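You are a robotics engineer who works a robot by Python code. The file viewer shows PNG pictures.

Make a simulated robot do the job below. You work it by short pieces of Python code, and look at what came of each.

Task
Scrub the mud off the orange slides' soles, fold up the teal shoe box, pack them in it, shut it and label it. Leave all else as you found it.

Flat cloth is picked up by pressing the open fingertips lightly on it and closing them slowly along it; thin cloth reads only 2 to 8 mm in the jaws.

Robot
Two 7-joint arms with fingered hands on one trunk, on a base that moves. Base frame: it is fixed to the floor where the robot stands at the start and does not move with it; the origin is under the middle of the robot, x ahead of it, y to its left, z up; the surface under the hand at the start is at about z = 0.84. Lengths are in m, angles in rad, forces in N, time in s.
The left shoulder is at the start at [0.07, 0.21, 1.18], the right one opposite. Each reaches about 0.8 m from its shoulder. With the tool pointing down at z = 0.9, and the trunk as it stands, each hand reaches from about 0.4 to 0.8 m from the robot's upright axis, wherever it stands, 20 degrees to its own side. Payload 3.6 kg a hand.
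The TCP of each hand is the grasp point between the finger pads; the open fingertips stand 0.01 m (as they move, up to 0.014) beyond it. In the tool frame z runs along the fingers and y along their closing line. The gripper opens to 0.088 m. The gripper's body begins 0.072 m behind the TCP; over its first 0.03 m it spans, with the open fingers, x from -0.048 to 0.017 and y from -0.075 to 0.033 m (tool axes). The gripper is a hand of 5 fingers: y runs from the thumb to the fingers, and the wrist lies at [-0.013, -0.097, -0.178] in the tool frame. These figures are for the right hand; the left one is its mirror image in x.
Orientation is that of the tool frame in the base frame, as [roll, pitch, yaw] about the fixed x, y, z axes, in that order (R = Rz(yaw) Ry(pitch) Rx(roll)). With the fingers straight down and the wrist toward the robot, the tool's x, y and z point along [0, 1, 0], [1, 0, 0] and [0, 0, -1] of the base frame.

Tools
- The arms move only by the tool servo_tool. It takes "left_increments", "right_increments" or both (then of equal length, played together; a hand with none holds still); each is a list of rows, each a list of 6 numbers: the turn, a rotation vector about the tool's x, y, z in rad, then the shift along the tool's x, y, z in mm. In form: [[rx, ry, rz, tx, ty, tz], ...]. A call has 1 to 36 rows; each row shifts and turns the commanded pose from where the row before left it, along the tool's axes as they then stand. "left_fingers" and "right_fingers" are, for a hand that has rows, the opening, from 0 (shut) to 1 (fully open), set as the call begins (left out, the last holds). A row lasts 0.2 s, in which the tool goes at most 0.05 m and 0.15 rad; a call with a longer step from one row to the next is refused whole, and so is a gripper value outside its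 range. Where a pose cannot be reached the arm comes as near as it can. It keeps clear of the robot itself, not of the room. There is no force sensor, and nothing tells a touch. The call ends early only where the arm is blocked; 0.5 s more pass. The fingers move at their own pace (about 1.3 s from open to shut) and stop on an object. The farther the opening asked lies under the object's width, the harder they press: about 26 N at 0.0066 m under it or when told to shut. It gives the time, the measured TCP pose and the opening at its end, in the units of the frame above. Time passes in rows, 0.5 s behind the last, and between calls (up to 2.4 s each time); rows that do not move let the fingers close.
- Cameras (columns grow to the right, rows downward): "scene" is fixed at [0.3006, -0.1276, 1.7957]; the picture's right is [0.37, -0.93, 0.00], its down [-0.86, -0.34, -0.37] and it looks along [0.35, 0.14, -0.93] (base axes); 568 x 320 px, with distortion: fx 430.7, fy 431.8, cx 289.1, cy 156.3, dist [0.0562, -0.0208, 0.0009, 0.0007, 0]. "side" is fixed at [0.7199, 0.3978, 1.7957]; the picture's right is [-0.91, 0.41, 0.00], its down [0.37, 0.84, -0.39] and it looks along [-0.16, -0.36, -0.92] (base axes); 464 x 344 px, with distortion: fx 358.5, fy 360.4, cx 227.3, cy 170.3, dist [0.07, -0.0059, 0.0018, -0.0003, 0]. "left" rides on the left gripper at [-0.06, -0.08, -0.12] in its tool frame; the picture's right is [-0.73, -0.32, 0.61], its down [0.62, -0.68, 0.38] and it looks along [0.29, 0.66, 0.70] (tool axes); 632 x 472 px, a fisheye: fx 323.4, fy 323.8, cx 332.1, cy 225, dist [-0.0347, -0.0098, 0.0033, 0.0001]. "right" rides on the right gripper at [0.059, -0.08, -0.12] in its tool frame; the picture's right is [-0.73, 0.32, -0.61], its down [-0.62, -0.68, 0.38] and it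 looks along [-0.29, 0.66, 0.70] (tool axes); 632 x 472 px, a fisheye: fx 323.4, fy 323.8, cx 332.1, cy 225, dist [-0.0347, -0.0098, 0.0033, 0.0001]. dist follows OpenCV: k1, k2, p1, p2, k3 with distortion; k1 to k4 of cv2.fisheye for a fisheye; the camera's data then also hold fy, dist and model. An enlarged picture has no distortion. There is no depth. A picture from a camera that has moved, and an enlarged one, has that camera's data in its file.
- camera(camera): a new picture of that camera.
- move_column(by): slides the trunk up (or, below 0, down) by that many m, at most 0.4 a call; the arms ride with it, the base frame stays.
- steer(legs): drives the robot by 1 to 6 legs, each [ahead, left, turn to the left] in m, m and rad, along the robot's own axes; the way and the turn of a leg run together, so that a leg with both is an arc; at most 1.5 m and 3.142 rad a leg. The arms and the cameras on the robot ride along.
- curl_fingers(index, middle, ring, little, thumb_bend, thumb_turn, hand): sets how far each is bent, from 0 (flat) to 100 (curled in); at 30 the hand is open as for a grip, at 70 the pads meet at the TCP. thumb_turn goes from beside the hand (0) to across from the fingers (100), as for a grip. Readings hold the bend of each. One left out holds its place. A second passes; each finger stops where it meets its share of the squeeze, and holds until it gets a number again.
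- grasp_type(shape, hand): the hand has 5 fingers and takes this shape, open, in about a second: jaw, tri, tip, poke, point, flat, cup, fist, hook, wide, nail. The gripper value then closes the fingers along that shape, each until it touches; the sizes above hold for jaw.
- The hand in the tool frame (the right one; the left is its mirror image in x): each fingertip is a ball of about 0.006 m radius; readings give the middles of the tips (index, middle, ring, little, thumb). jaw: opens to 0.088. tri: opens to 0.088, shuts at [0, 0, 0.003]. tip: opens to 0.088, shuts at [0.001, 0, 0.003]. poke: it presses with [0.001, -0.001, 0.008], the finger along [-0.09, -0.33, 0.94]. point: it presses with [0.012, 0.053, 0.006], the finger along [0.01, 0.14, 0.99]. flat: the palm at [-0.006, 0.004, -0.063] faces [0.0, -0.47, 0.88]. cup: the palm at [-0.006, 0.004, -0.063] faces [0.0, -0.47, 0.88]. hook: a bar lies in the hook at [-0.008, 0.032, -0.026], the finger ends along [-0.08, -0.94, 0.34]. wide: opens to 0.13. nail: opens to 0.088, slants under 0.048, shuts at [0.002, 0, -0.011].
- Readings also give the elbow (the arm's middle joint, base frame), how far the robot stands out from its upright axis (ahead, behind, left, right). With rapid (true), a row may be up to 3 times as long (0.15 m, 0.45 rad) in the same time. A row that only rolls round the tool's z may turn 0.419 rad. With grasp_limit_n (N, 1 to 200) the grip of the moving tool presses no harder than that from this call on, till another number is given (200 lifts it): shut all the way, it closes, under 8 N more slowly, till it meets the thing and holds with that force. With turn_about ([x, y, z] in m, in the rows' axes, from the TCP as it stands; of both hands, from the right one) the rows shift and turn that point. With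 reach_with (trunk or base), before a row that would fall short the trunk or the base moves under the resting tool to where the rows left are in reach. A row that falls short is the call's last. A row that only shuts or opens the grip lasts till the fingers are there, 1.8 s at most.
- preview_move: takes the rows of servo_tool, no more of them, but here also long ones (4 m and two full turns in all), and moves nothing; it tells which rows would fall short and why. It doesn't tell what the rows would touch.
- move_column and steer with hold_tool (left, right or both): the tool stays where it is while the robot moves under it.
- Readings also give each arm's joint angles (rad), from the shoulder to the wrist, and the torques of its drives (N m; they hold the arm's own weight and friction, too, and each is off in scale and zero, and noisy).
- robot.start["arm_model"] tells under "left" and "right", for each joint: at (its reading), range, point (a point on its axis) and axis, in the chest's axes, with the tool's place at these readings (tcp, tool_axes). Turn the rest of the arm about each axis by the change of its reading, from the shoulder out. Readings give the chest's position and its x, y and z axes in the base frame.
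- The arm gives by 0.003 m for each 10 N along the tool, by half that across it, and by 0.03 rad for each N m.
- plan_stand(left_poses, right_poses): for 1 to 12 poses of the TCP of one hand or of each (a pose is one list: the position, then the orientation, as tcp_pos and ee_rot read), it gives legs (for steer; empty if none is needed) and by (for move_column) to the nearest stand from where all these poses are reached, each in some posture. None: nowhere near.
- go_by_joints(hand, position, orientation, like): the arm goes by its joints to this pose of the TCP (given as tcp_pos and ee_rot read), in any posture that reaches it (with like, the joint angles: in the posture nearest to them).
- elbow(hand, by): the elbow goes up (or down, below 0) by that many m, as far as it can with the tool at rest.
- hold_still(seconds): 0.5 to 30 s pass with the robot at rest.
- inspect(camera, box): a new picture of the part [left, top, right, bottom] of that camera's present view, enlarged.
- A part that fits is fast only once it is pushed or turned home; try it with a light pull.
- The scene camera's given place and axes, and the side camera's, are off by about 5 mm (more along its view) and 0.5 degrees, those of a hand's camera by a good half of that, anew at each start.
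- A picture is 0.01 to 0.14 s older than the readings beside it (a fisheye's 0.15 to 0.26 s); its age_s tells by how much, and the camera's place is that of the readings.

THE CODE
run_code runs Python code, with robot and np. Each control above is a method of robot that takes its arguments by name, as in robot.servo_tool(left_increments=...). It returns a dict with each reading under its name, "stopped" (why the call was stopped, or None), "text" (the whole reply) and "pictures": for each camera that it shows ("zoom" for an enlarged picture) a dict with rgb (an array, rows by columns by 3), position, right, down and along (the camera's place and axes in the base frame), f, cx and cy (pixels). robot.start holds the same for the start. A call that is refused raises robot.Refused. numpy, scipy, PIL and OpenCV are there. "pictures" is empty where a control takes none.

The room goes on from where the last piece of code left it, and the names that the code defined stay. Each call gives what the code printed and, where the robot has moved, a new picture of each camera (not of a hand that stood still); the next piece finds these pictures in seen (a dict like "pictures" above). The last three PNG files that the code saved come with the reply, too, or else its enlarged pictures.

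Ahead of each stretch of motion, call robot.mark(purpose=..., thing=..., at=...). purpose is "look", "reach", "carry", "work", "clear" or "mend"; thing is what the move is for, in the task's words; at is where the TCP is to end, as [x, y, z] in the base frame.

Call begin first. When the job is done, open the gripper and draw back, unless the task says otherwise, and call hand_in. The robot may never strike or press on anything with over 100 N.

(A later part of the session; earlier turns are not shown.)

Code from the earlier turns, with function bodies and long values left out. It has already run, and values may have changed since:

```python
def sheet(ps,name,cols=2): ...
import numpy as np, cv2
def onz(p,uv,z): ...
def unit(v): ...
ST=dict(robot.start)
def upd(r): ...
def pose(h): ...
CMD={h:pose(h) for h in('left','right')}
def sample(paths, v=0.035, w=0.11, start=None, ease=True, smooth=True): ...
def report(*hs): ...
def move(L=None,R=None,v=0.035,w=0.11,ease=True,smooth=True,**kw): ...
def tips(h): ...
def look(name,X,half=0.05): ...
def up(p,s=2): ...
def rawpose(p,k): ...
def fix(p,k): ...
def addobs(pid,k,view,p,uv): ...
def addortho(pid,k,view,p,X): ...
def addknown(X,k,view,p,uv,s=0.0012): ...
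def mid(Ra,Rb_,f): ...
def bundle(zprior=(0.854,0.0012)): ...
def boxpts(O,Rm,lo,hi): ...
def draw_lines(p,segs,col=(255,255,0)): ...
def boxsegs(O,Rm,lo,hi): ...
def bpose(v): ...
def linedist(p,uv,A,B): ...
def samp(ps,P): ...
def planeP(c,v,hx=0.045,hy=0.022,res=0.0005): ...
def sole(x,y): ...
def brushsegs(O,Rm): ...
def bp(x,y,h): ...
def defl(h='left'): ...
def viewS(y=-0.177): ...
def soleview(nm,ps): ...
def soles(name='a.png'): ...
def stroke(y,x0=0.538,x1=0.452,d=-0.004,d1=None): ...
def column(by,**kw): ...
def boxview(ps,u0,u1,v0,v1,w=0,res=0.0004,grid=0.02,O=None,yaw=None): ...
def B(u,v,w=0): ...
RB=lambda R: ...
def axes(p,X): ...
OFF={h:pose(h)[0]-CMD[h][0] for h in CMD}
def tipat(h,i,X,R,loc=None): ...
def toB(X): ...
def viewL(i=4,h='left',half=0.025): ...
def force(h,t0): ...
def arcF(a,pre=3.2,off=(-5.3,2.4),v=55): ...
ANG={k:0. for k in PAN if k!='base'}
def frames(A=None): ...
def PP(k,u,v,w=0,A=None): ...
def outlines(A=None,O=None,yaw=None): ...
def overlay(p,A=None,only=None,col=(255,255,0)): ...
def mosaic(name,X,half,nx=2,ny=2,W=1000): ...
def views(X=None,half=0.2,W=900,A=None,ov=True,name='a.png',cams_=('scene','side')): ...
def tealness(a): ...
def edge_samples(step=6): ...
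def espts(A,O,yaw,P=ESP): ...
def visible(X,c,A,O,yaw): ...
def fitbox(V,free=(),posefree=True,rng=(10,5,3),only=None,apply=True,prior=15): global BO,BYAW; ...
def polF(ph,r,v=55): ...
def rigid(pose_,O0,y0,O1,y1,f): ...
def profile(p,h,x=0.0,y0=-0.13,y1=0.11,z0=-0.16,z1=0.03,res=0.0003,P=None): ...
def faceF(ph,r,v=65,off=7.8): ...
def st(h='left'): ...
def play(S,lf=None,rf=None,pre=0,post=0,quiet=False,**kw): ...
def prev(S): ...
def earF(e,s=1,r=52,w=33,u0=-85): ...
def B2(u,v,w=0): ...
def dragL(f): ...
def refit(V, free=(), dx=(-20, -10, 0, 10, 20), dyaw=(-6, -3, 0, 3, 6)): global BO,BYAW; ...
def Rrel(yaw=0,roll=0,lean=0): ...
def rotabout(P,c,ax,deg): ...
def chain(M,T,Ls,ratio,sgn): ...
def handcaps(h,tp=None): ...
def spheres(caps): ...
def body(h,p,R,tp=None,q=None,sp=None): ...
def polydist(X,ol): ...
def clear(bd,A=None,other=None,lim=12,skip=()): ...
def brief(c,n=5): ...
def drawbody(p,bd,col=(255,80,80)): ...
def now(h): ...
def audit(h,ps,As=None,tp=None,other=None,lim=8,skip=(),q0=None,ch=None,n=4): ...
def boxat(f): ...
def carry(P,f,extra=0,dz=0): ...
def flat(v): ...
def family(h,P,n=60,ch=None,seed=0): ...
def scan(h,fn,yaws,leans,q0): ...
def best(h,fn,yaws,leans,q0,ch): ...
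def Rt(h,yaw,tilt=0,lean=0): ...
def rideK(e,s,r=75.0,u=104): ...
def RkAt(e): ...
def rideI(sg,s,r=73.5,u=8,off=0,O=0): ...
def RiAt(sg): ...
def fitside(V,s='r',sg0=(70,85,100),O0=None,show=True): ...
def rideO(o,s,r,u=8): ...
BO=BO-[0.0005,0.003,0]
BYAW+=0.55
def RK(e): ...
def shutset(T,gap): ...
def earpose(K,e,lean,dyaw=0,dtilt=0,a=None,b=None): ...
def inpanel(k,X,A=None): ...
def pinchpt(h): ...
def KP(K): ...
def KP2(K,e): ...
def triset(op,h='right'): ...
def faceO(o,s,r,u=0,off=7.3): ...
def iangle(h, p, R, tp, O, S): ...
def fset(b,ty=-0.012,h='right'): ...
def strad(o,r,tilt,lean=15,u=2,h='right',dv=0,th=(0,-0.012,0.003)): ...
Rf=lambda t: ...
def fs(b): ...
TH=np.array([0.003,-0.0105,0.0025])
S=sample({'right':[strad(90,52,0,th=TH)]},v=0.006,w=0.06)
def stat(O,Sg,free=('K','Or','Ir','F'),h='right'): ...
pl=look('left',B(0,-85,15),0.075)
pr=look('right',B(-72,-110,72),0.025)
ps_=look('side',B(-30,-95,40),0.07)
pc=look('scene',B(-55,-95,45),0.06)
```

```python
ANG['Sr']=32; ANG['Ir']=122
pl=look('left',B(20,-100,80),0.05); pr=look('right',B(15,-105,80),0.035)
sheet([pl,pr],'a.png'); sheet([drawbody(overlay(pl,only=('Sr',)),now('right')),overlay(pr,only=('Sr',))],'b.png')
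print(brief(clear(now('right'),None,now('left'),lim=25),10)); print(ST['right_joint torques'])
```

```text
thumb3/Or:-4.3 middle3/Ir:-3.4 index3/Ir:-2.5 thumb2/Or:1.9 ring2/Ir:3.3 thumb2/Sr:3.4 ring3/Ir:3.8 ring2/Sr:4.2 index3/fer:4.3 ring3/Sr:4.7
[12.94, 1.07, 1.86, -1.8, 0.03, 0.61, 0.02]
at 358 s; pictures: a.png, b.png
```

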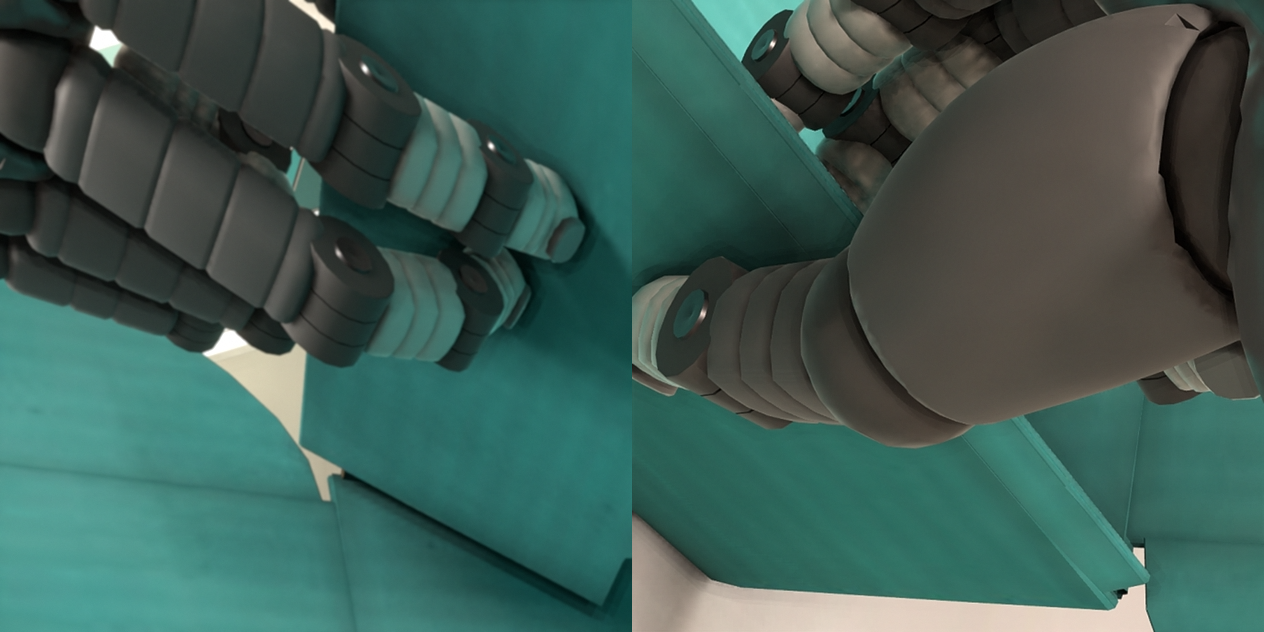

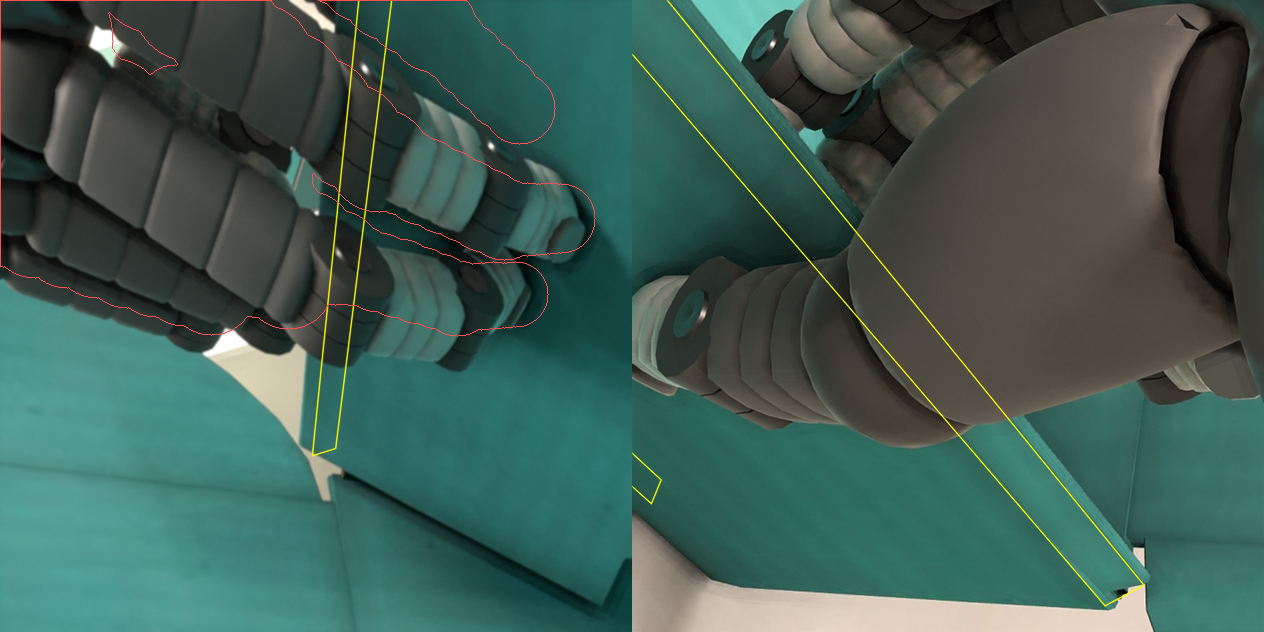

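```python
pz=CMD['right'][0]+[0,0.001,-0.009]
robot.mark(purpose='work',thing='shoe box: right inner wall and its tabs',at=list(map(float,pz)))
move(R=[(pz,CMD['right'][1])],v=0.004)
print(ST['right_fingertips'],ST['right_bend'],ST['right_joint torques'])
upd(robot.curl_fingers(index=80,middle=82,hand='right'))
V=stat(90,45); report(); print(ST['right_joint torques'])
sheet([overlay(look('left',B(0,-95,15),0.075),only=('Ir',)),look('left',B(50,-105,75),0.03)],'b.png')
```

```text
right tcp [0.5586 0.0965 0.9076] off mm [1.5 3.3 8.4] rot [ 0.008 -0.004  0.008] open 0.0139 q [ 1.91  0.2  -2.27  1.75 -1.84  0.27 -2.85] elbow [0.4758, -0.2349, 1.2503] gap 0.17
[[0.0059, 0.0125, 0.0038], [-0.0092, 0.0126, 0.0044], [-0.0211, -0.006, -0.0462], [-0.0312, -0.0075, -0.0528], [0.0033, -0.015, 0.0041]] [62.0, 63.0, 95.0, 96.0, 67.0, 99.0] [6.99, 0.02, -0.65, -0.19, 0.28, 1.21, 0.05]
[[0.0068, 0.01, 0.0026], [-0.0096, 0.009, 0.0035], [-0.0211, -0.006, -0.0462], [-0.0312, -0.0075, -0.0528], [0.0031, -0.0161, 0.0043]] [67.0, 68.0, 95.0, 96.0, 68.0, 99.0]
[[  -1.9  -93.3   47.3]
 [  14.2  -94.2   50.7]
 [  12.4 -109.5  101.6]
 [  20.5 -111.   110.6]
 [   2.3 -119.4   46.4]]
I from tips 121.41148831899955
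fit shift [-0.09 -0.43  0.  ] {'K': (88.2, '0/0'), 'Or': (89.8, '23/23'), 'Ir': (114.6, '29/45'), 'F': (86.6, '29/33')} inl 314/420
[0.5519 0.2002 0.8548] 0.711763806946262
left tcp [0.5775 0.2848 0.8977] off mm [-0.5 -0.5  2.2] rot [ 0.001 -0.006  0.002] open 0.0002 q [ 0.63  1.04 -0.76  1.95  0.98 -0.89 -0.67] elbow [0.191, 0.4396, 1.0404] gap 0.02
right tcp [0.5573 0.0974 0.9063] off mm [0.2 4.2 7.1] rot [ 0.006 -0.002  0.01 ] open 0.0116 q [ 1.91  0.2  -2.27  1.74 -1.85  0.27 -2.85] elbow [0.4754, -0.2351, 1.2523] gap 0.17
[10.69, 1.11, -0.7, -0.59, 0.42, 1.62, -0.06]
at 360 s; pictures: scene, right, side, a.png, b.png
```

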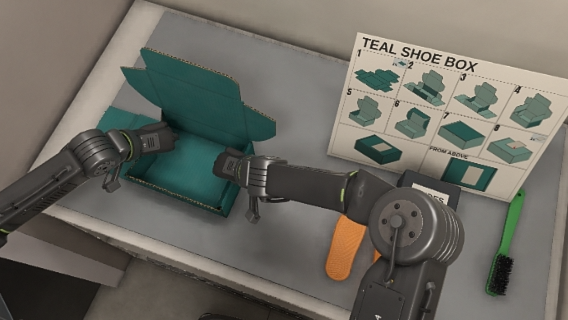

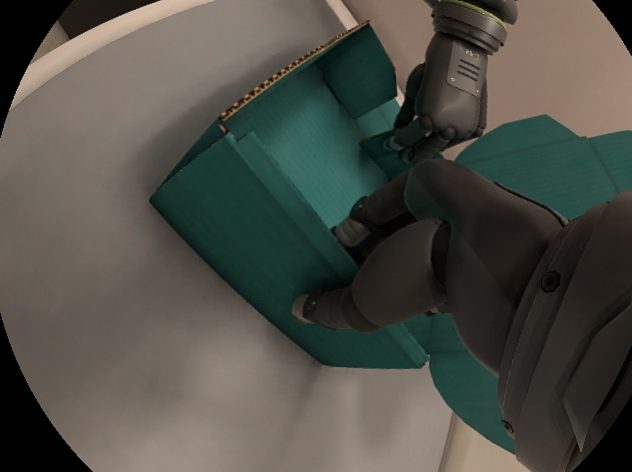

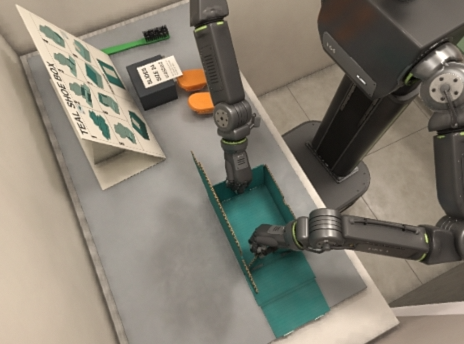

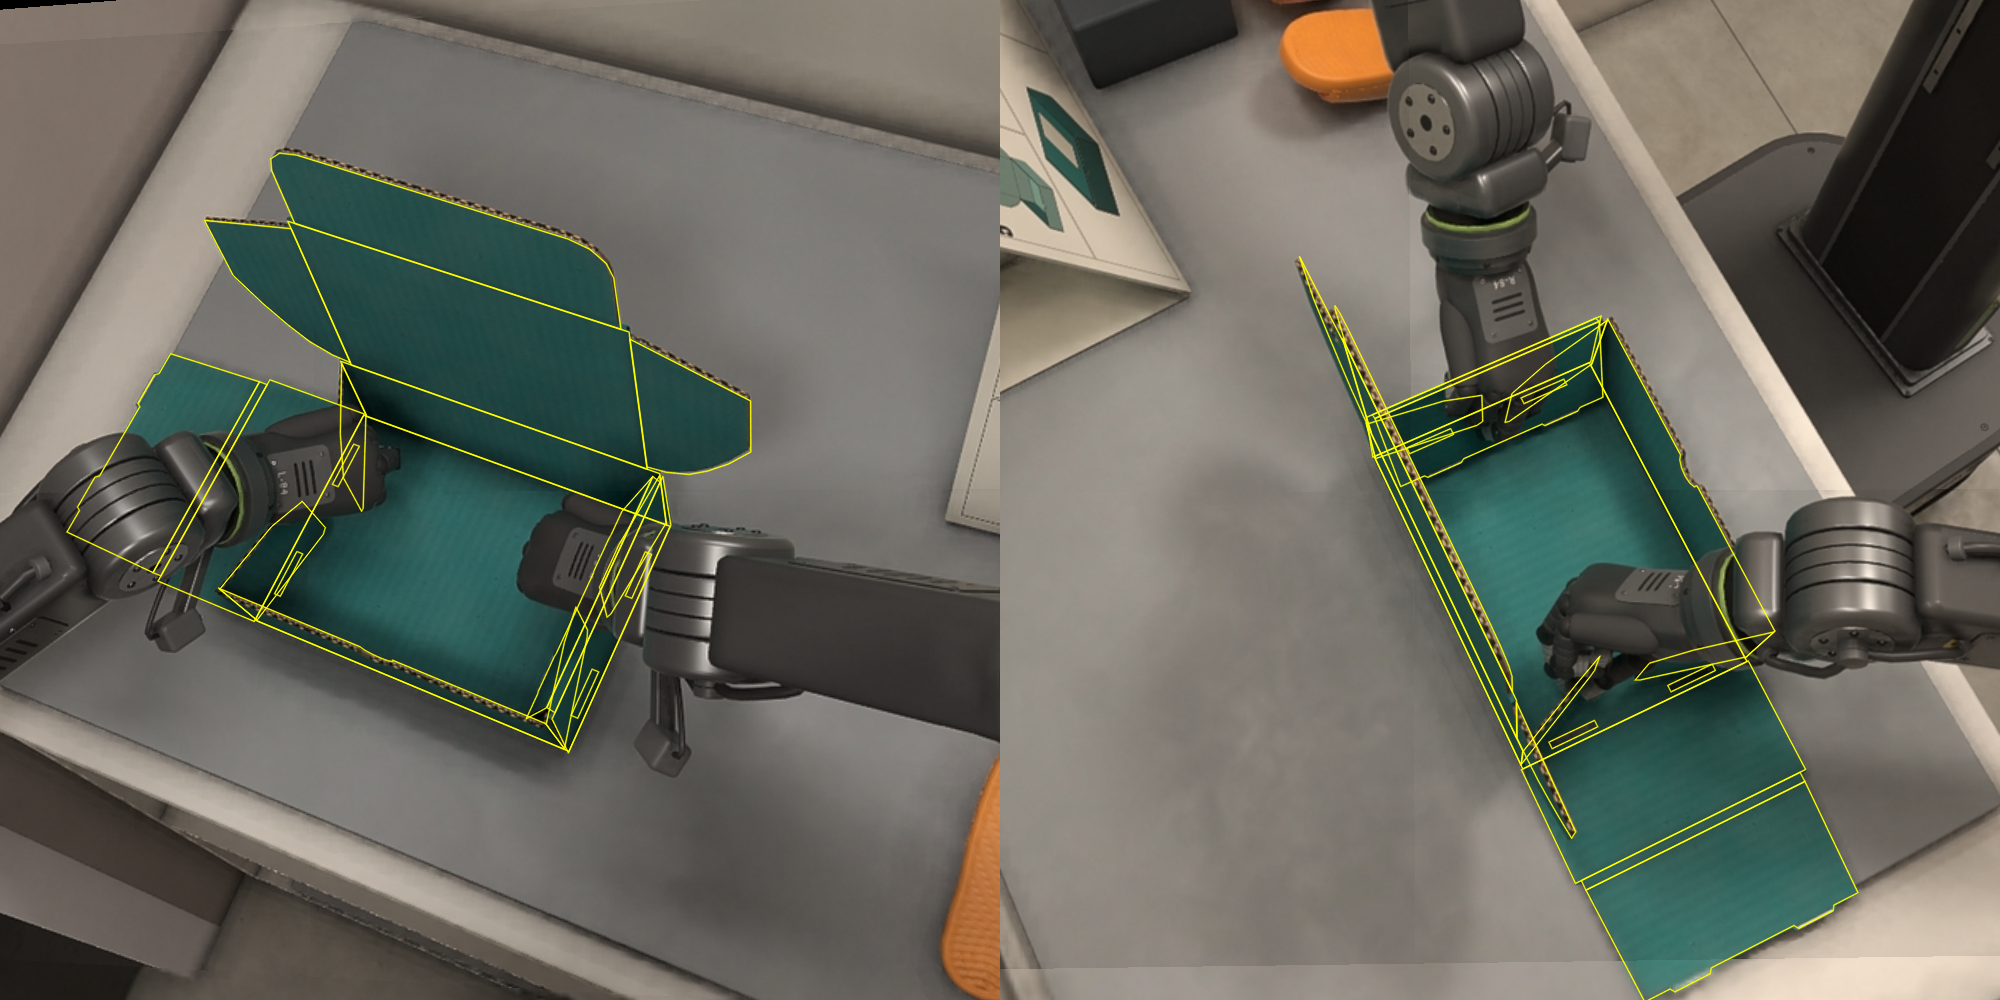

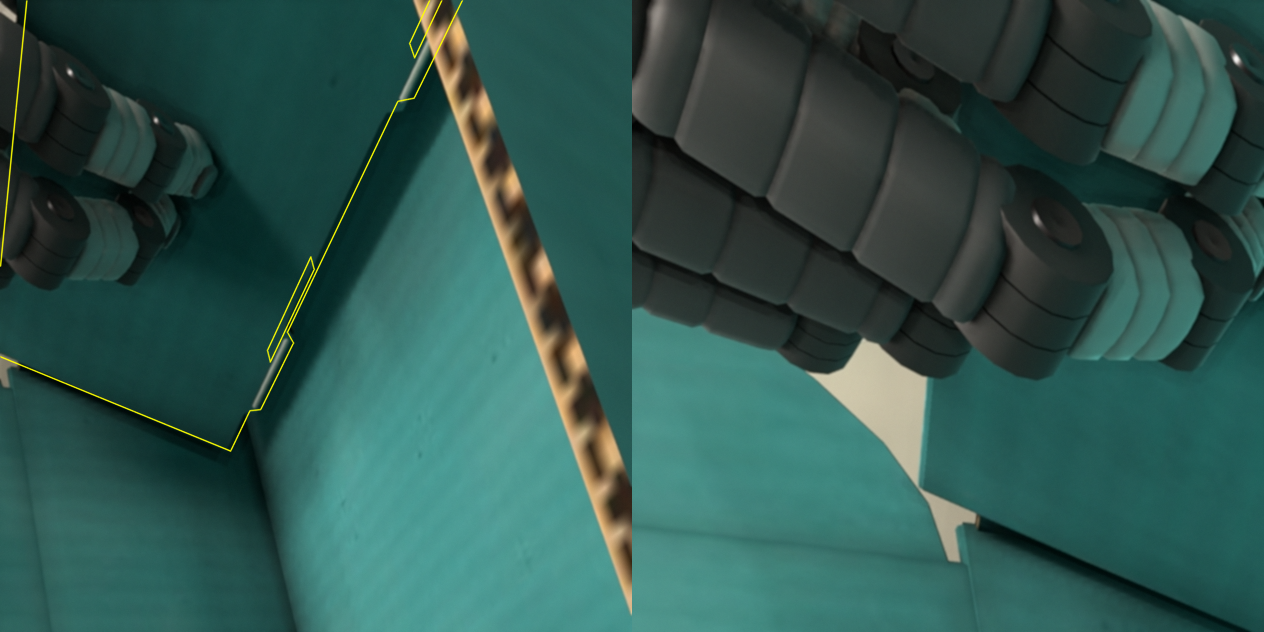

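```python
pz=CMD['right'][0]+[0,0.0015,-0.009]
move(R=[(pz,CMD['right'][1])],v=0.004)
print(ST['right_fingertips'],ST['right_bend'],ST['right_joint torques'])
upd(robot.curl_fingers(index=80,middle=82,hand='right'))
V=stat(90,50); report(); print(ST['right_joint torques'])
sheet([overlay(look('left',B(0,-95,15),0.075),only=('Ir',)),look('left',B(50,-105,75),0.03)],'b.png')
sheet([look('right',B(-72,-110,72),0.025),look('scene',B(-70,-105,65),0.03)],'c.png')
```

```text
right tcp [0.5585 0.0988 0.9013] off mm [ 1.4  4.1 11.1] rot [ 0.005 -0.005  0.008] open 0.0095 q [ 1.89  0.2  -2.26  1.73 -1.88  0.28 -2.83] elbow [0.476, -0.2352, 1.2453] gap 0.17
[[0.0064, 0.0065, 0.0022], [-0.0096, 0.0058, 0.0007], [-0.0207, -0.0057, -0.0469], [-0.0312, -0.0075, -0.0528], [0.0025, -0.017, 0.0041]] [71.0, 71.0, 95.0, 96.0, 68.0, 99.0] [4.44, -1.51, -2.39, 1.69, 0.67, 1.84, 0.05]
[[0.0027, 0.0036, 0.0004], [-0.0074, 0.0028, -0.0013], [-0.0211, -0.0062, -0.0462], [-0.0312, -0.0075, -0.0528], [0.0016, -0.0189, 0.0037]] [72.0, 73.0, 95.0, 96.0, 69.0, 100.0]
[[   1.3  -96.9   41.1]
 [  10.6  -97.6   45.4]
 [  12.2 -106.7   92.3]
 [  20.3 -107.9  101.3]
 [   3.4 -119.3   38.2]]
I from tips 124.19251881962737
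fit shift [ 0.17 -1.14 -0.05] {'K': (88.1, '0/0'), 'Or': (89.7, '23/23'), 'Ir': (119.1, '14/25'), 'F': (86.7, '30/33')} inl 302/400
[0.552  0.199  0.8548] 0.6584432989437519
left tcp [0.5773 0.2846 0.8978] off mm [-0.7 -0.7  2.3] rot [ 0.001 -0.006  0.002] open 0.0002 q [ 0.63  1.03 -0.76  1.95  0.98 -0.89 -0.67] elbow [0.1946, 0.4423, 1.0391] gap 0.02
right tcp [0.5569 0.0998 0.897 ] off mm [-0.2  5.1  6.8] rot [ 0.002 -0.001  0.01 ] open 0.0076 q [ 1.88  0.19 -2.27  1.73 -1.88  0.28 -2.83] elbow [0.4771, -0.234, 1.2414] gap 0.16
[9.35, 0.95, -1.1, -0.44, 0.32, 2.15, -0.01]
at 362 s; pictures: scene, right, side, a.png, b.png, c.png
```

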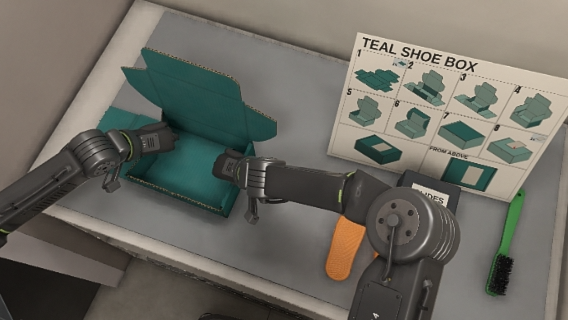

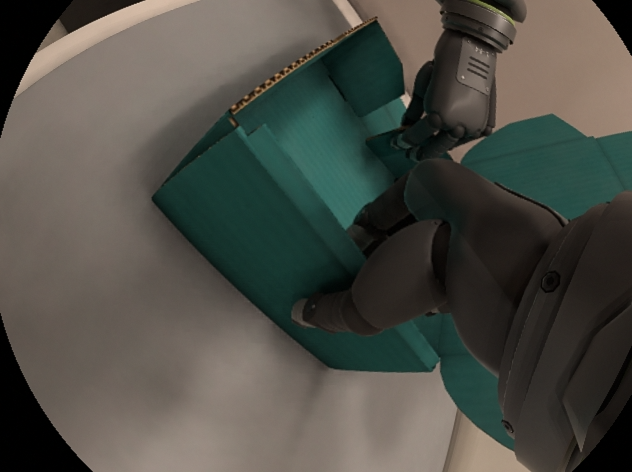

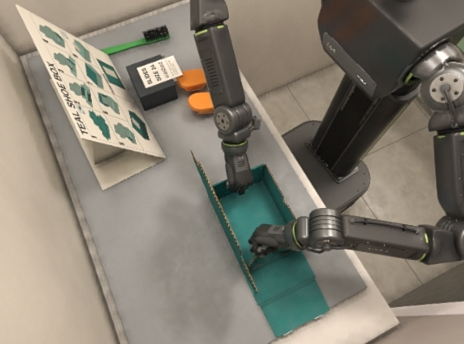

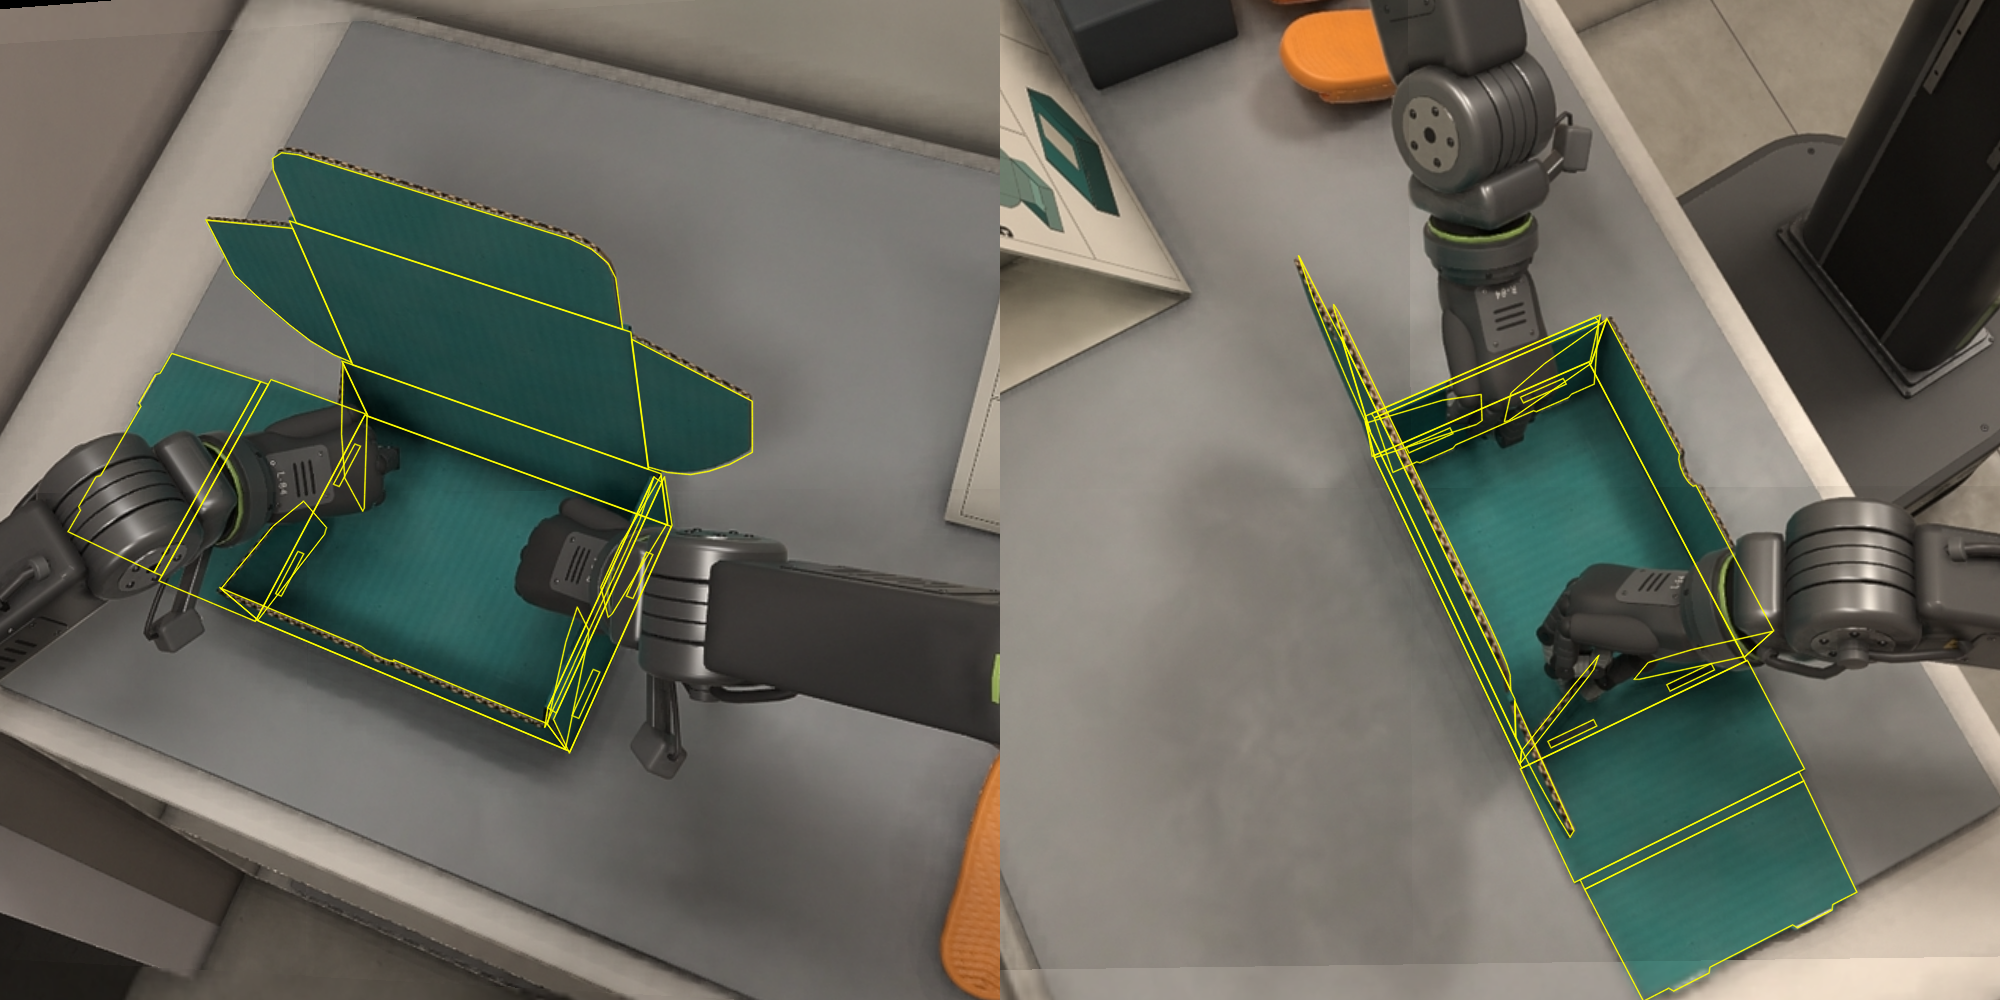

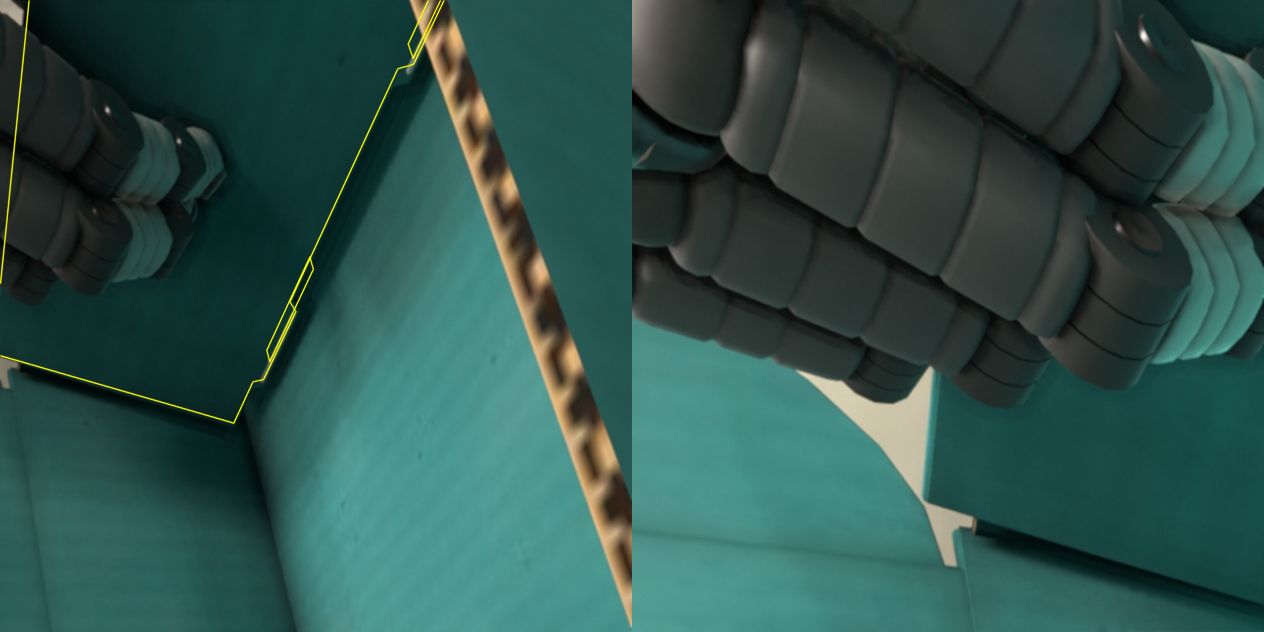

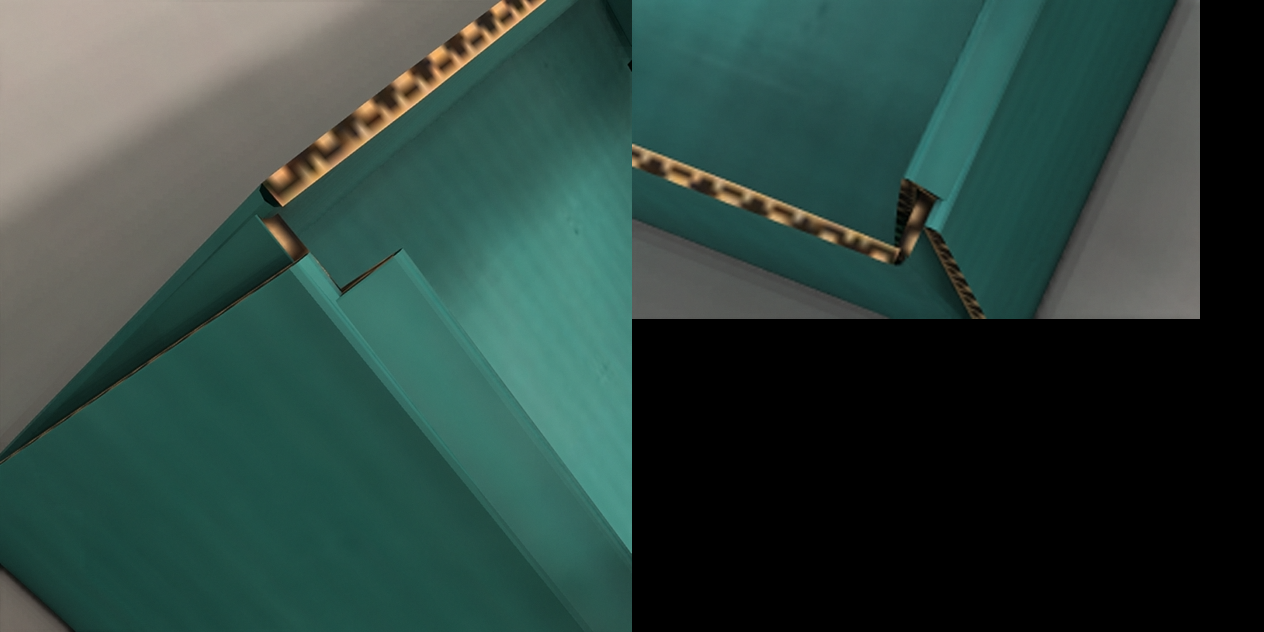

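```python
def bright(p,g=0.55):
    q=dict(p); a=p['rgb'].astype(np.float32)/255; a=a/max(np.percentile(a,99),0.05); q['rgb']=(np.clip(a,0,1)**g*255).astype(np.uint8); return q
t1=look('left',B(42,-102,3),0.03); t2=look('left',B(-35,-102,3),0.03); t3=look('side',B(-35,-102,5),0.06)
sheet([bright(t1),bright(t2)],'a.png'); sheet([overlay(bright(t1),only=('Ir',)),overlay(bright(t2),only=('Ir',))],'b.png'); sheet([up(bright(t3),2) if False else bright(t3)],'c.png')
```

```text
at 362 s; pictures: a.png, b.png, c.png
```

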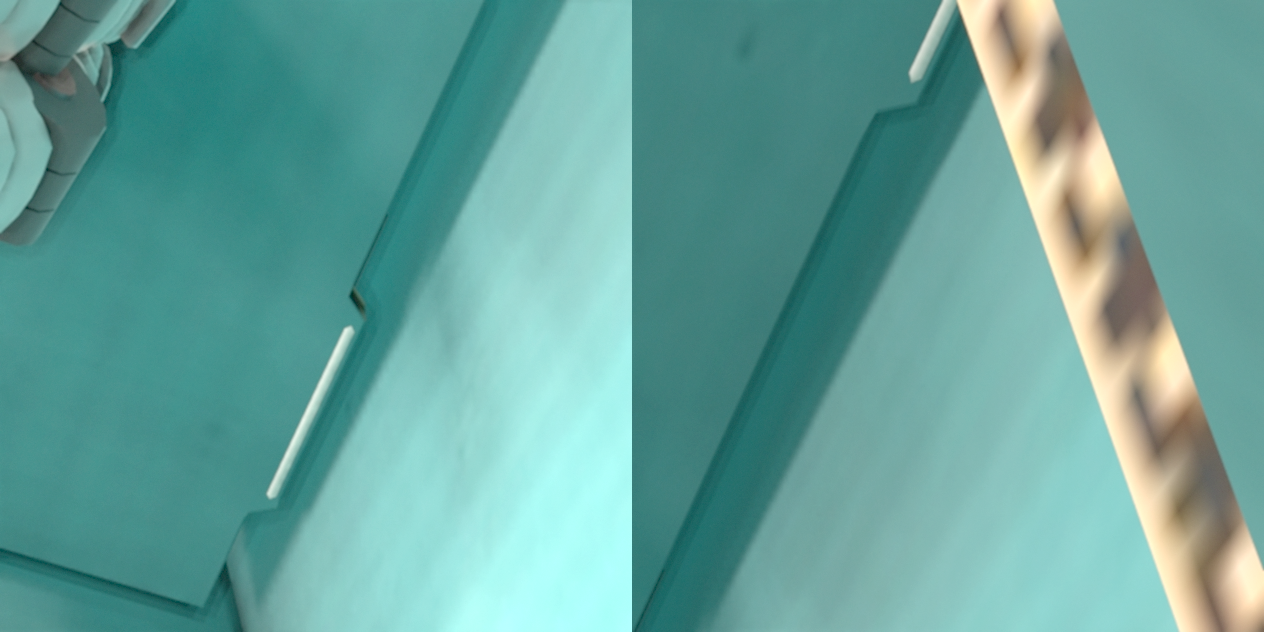

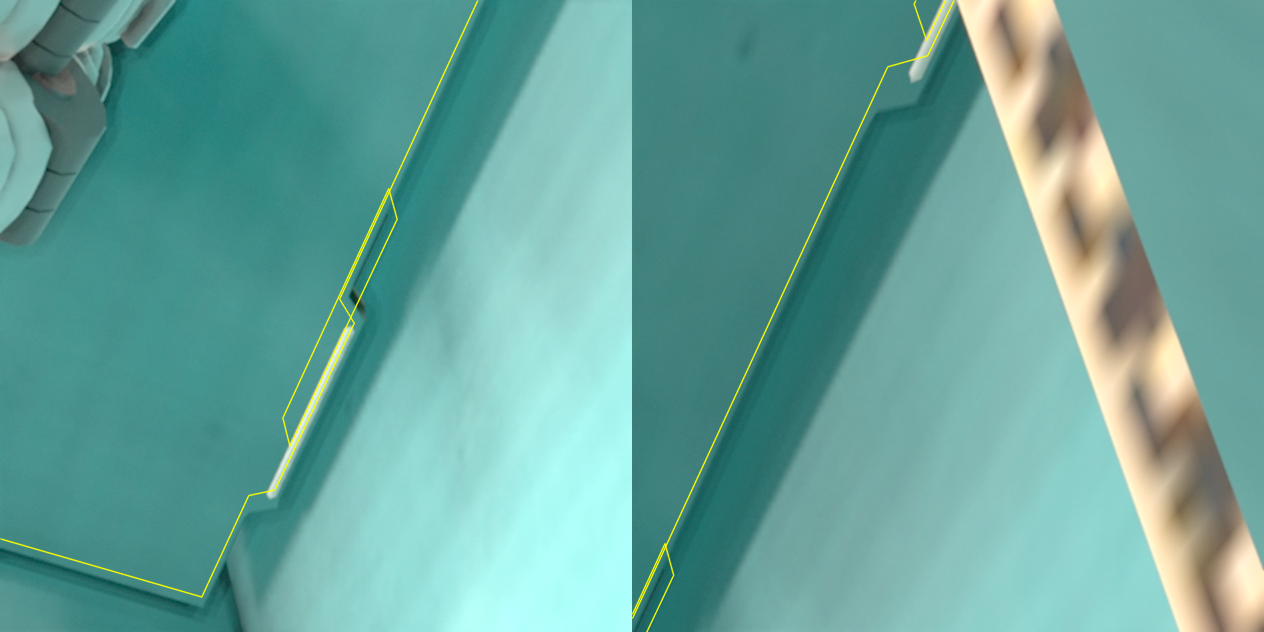

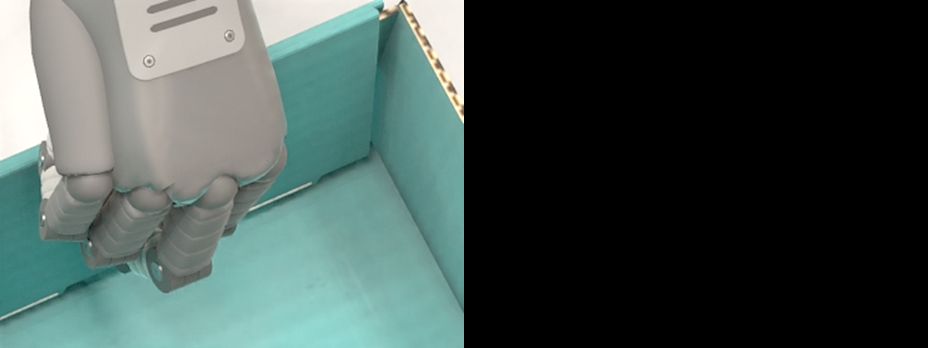

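```python
def ray_vw(p,uv):
    c=toB(p['position']); X=onz(p,uv,0.8548); x=toB(X); return c[1:],unit(x[1:]-c[1:])
def vw(a,b):
    (c1,d1),(c2,d2)=a,b; t=np.linalg.solve(np.stack([d1,-d2],1),c2-c1); return np.round(c1+t[0]*d1,1)
print(vw(ray_vw(t1,(310,411)),ray_vw(t3,(28,307))),vw(ray_vw(t2,(299,40)),ray_vw(t3,(280,197))))
print('slot inner edge seen by left', toB(onz(t1,(375,240),0.8548)), 'cam',toB(t1['position']))
print('tab tip', vw(ray_vw(t1,(322,410)),ray_vw(t3,(29,309))))
print(brief(clear(now('right'),None,now('left'),lim=25),10))
```

```text
[-91.7   7.4] [-91.6   7.5]
slot inner edge seen by left [  30.7207 -107.3054    0.    ] cam [-114.3807   94.334   117.4863]
tab tip [-91.3   6.2]
thumb3/Or:-4.1 index3/Ir:-3.5 middle3/Ir:-3.4 ring3/Ir:-1.3 ring2/Ir:-1.2 thumb0/Sr:-0.1 middle3/ker:0 thumb0/Or:0.3 ring3/Sr:0.3 index3/fer:1.7
at 362 s; pictures: none, as the robot has not moved
```

```python
pz=CMD['right'][0]+[0,0.001,-0.008]
move(R=[(pz,CMD['right'][1])],v=0.004)
print(ST['right_fingertips'],ST['right_bend'],ST['right_joint torques'])
upd(robot.curl_fingers(index=85,middle=85,hand='right')); report('right')
print(ST['right_fingertips'],ST['right_bend'],ST['right_joint torques']); print(np.round(toB(tips('right')),1))
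t1=look('left',B(42,-102,3),0.03); t2=look('left',B(50,-105,75),0.03); t3=look('side',B(-35,-102,5),0.06); t4=look('scene',B(-70,-105,65),0.03)
sheet([bright(t1),t2],'a.png'); sheet([bright(t3),t4],'b.png')
```

```text
right tcp [0.5577 0.1012 0.8931] off mm [ 0.6  5.5 10.9] rot [-0.002 -0.005  0.009] open 0.0059 q [ 1.87  0.19 -2.26  1.72 -1.9   0.29 -2.82] elbow [0.4759, -0.231, 1.2395] gap 0.16
[[0.0034, -0.0003, -0.0023], [-0.0072, 0.0003, -0.0038], [-0.0206, -0.005, -0.0471], [-0.0312, -0.0075, -0.0528], [0.0014, -0.0198, 0.0043]] [74.0, 74.0, 95.0, 96.0, 69.0, 100.0] [3.51, -0.36, -3.76, 2.04, 0.86, 2.31, 0.15]
right tcp [0.5575 0.1009 0.8903] off mm [0.4 5.2 8.1] rot [-0.004 -0.003  0.008] open 0.0053 q [ 1.86  0.19 -2.26  1.72 -1.9   0.29 -2.82] elbow [0.4784, -0.2338, 1.2335] gap 0.16
[[0.0051, -0.0027, -0.0036], [-0.0081, -0.0006, -0.0065], [-0.0206, -0.005, -0.0471], [-0.0312, -0.0075, -0.0528], [0.0013, -0.0196, 0.0039]] [75.0, 75.0, 95.0, 96.0, 69.0, 100.0] [6.87, 1.01, -2.21, 0.89, 0.67, 2.16, 0.09]
[[  -1.5 -100.9   37.7]
 [  10.5  -98.7   43.9]
 [  11.9 -102.9   86.4]
 [  20.7 -105.3   94.7]
 [   4.2 -117.8   31.5]]
at 364 s; pictures: scene, right, side, a.png, b.png
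```

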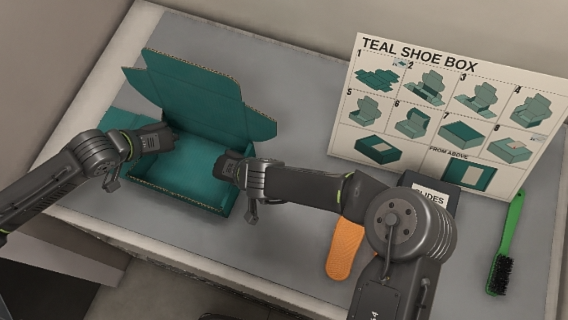

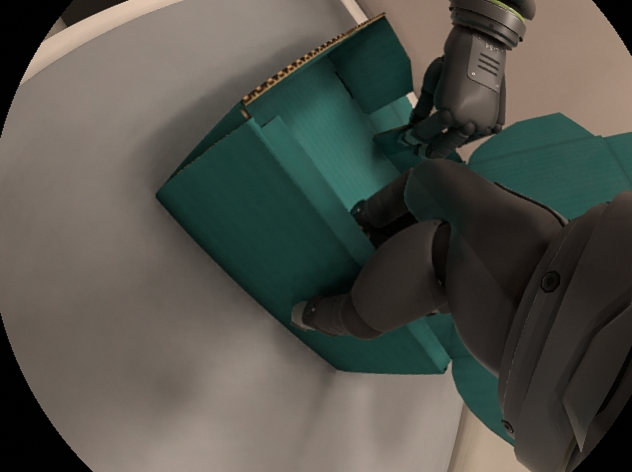

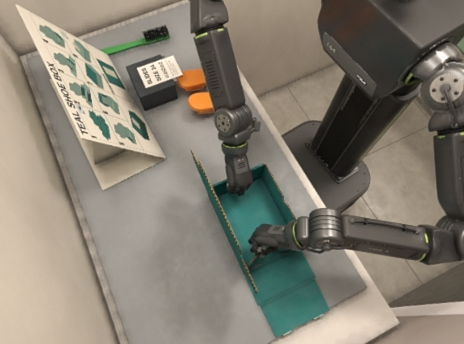

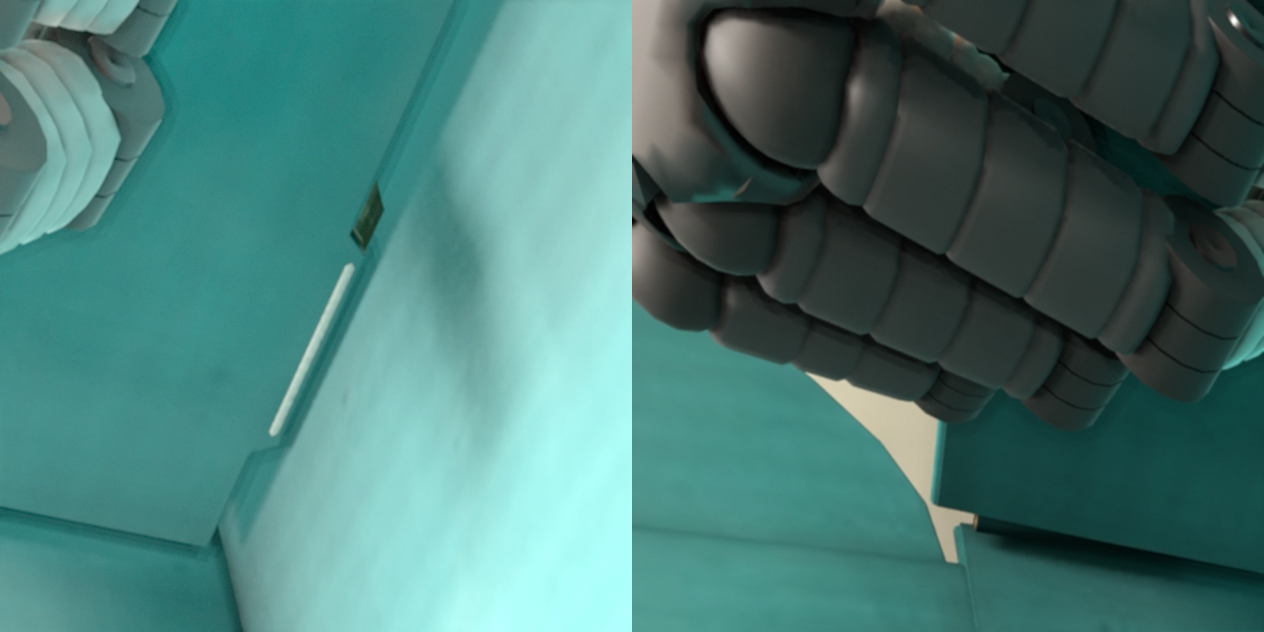

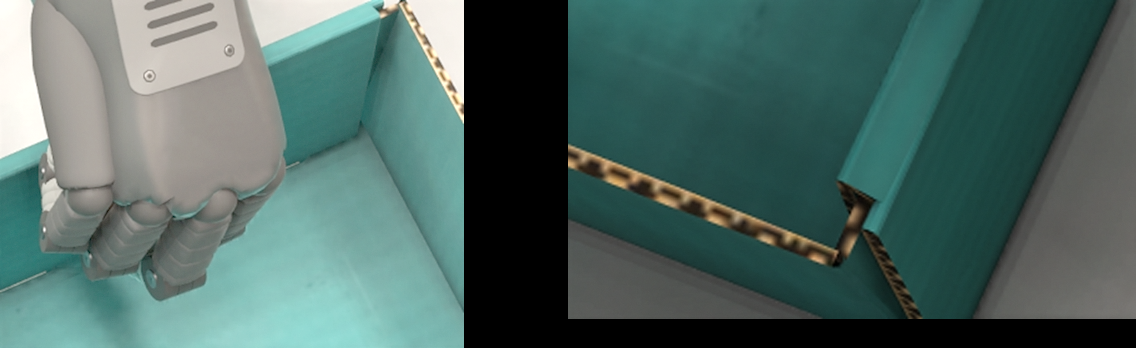

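```python
print('barb',vw(ray_vw(t1,(312,350)),ray_vw(t3,(25,283))),'tab tip',vw(ray_vw(t1,(325,352)),ray_vw(t3,(26,285))))
print('slot inner edge', toB(onz(t1,(378,218),0.8548)),toB(onz(t1,(384,206),0.8548)))
V=views(B(30,-30,80),0.3,W=1000,ov=False); ANG['Sr']=60; ANG['Ir']=114
fitbox(V,free=['K','Or','F'],rng=(5,2.5)); print(BO,BYAW)
print(brief(clear(now('right'),None,now('left'),lim=25),12))
sheet([look('right',B(-20,-112,75),0.05),look('right',B(60,-112,75),0.04)],'a.png')
```

```text
barb [-99.4   5.5] tab tip [-99.2   3.9]
slot inner edge [  28.6863 -107.9422    0.    ] [  27.0779 -107.8609    0.    ]
fit shift [-0.1  -0.69 -0.1 ] {'K': (88.2, '0/0'), 'Or': (90.0, '24/24'), 'F': (86.9, '30/32')} inl 310/402
[0.5519 0.1984 0.8548] 0.5545920998942879
index3/Ir:-5.7 thumb0/Or:-5.5 thumb0/Sr:-5.4 thumb3/Or:-5 middle3/Ir:-2.8 thumb1/Or:-1.8 middle3/ker:-1.5 little2/Ir:-1.5 index3/fer:-1.4 thumb1/Sr:-1.4 ring3/Ir:-1.3 little3/Ir:-1
at 364 s; pictures: a.png
```

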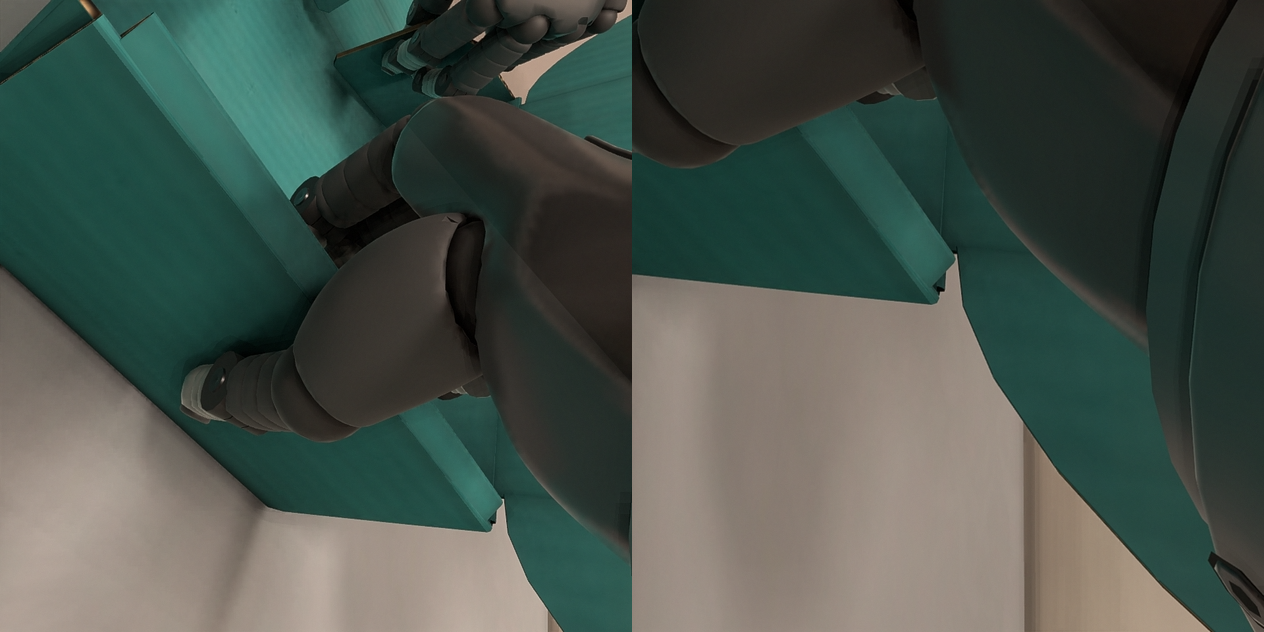

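```python
upd(robot.curl_fingers(thumb_bend=90,index=85,middle=85,hand='right')); report('right')
print(ST['right_fingertips'],ST['right_bend'],ST['right_joint torques']); print(np.round(toB(tips('right')),1))
t1=look('left',B(42,-102,3),0.03); t2=look('left',B(50,-105,75),0.03); t3=look('side',B(-35,-102,5),0.06); t4=look('scene',B(-70,-105,65),0.03)
sheet([bright(t1),t2],'a.png'); sheet([bright(t3),t4],'b.png')
```

```text
right tcp [0.5576 0.0994 0.8891] off mm [0.5 3.7 6.9] rot [-0.012 -0.005  0.004] open 0.0049 q [ 1.86  0.18 -2.26  1.72 -1.9   0.3  -2.82] elbow [0.4778, -0.2313, 1.2363] gap 0.16
[[0.0045, -0.002, -0.0055], [-0.0081, -0.0006, -0.0065], [-0.0206, -0.005, -0.0471], [-0.0312, -0.0075, -0.0528], [0.0027, -0.0193, 0.0044]] [75.0, 75.0, 95.0, 96.0, 70.0, 100.0] [6.57, 0.56, -1.56, 1.01, 0.66, 1.52, 0.24]
[[  -1.1 -101.    38.4]
 [  10.8  -99.5   42.7]
 [  12.2 -103.4   85.2]
 [  20.9 -105.7   93.5]
 [   3.3 -118.4   29.6]]
at 365 s; pictures: scene, side, a.png, b.png
```

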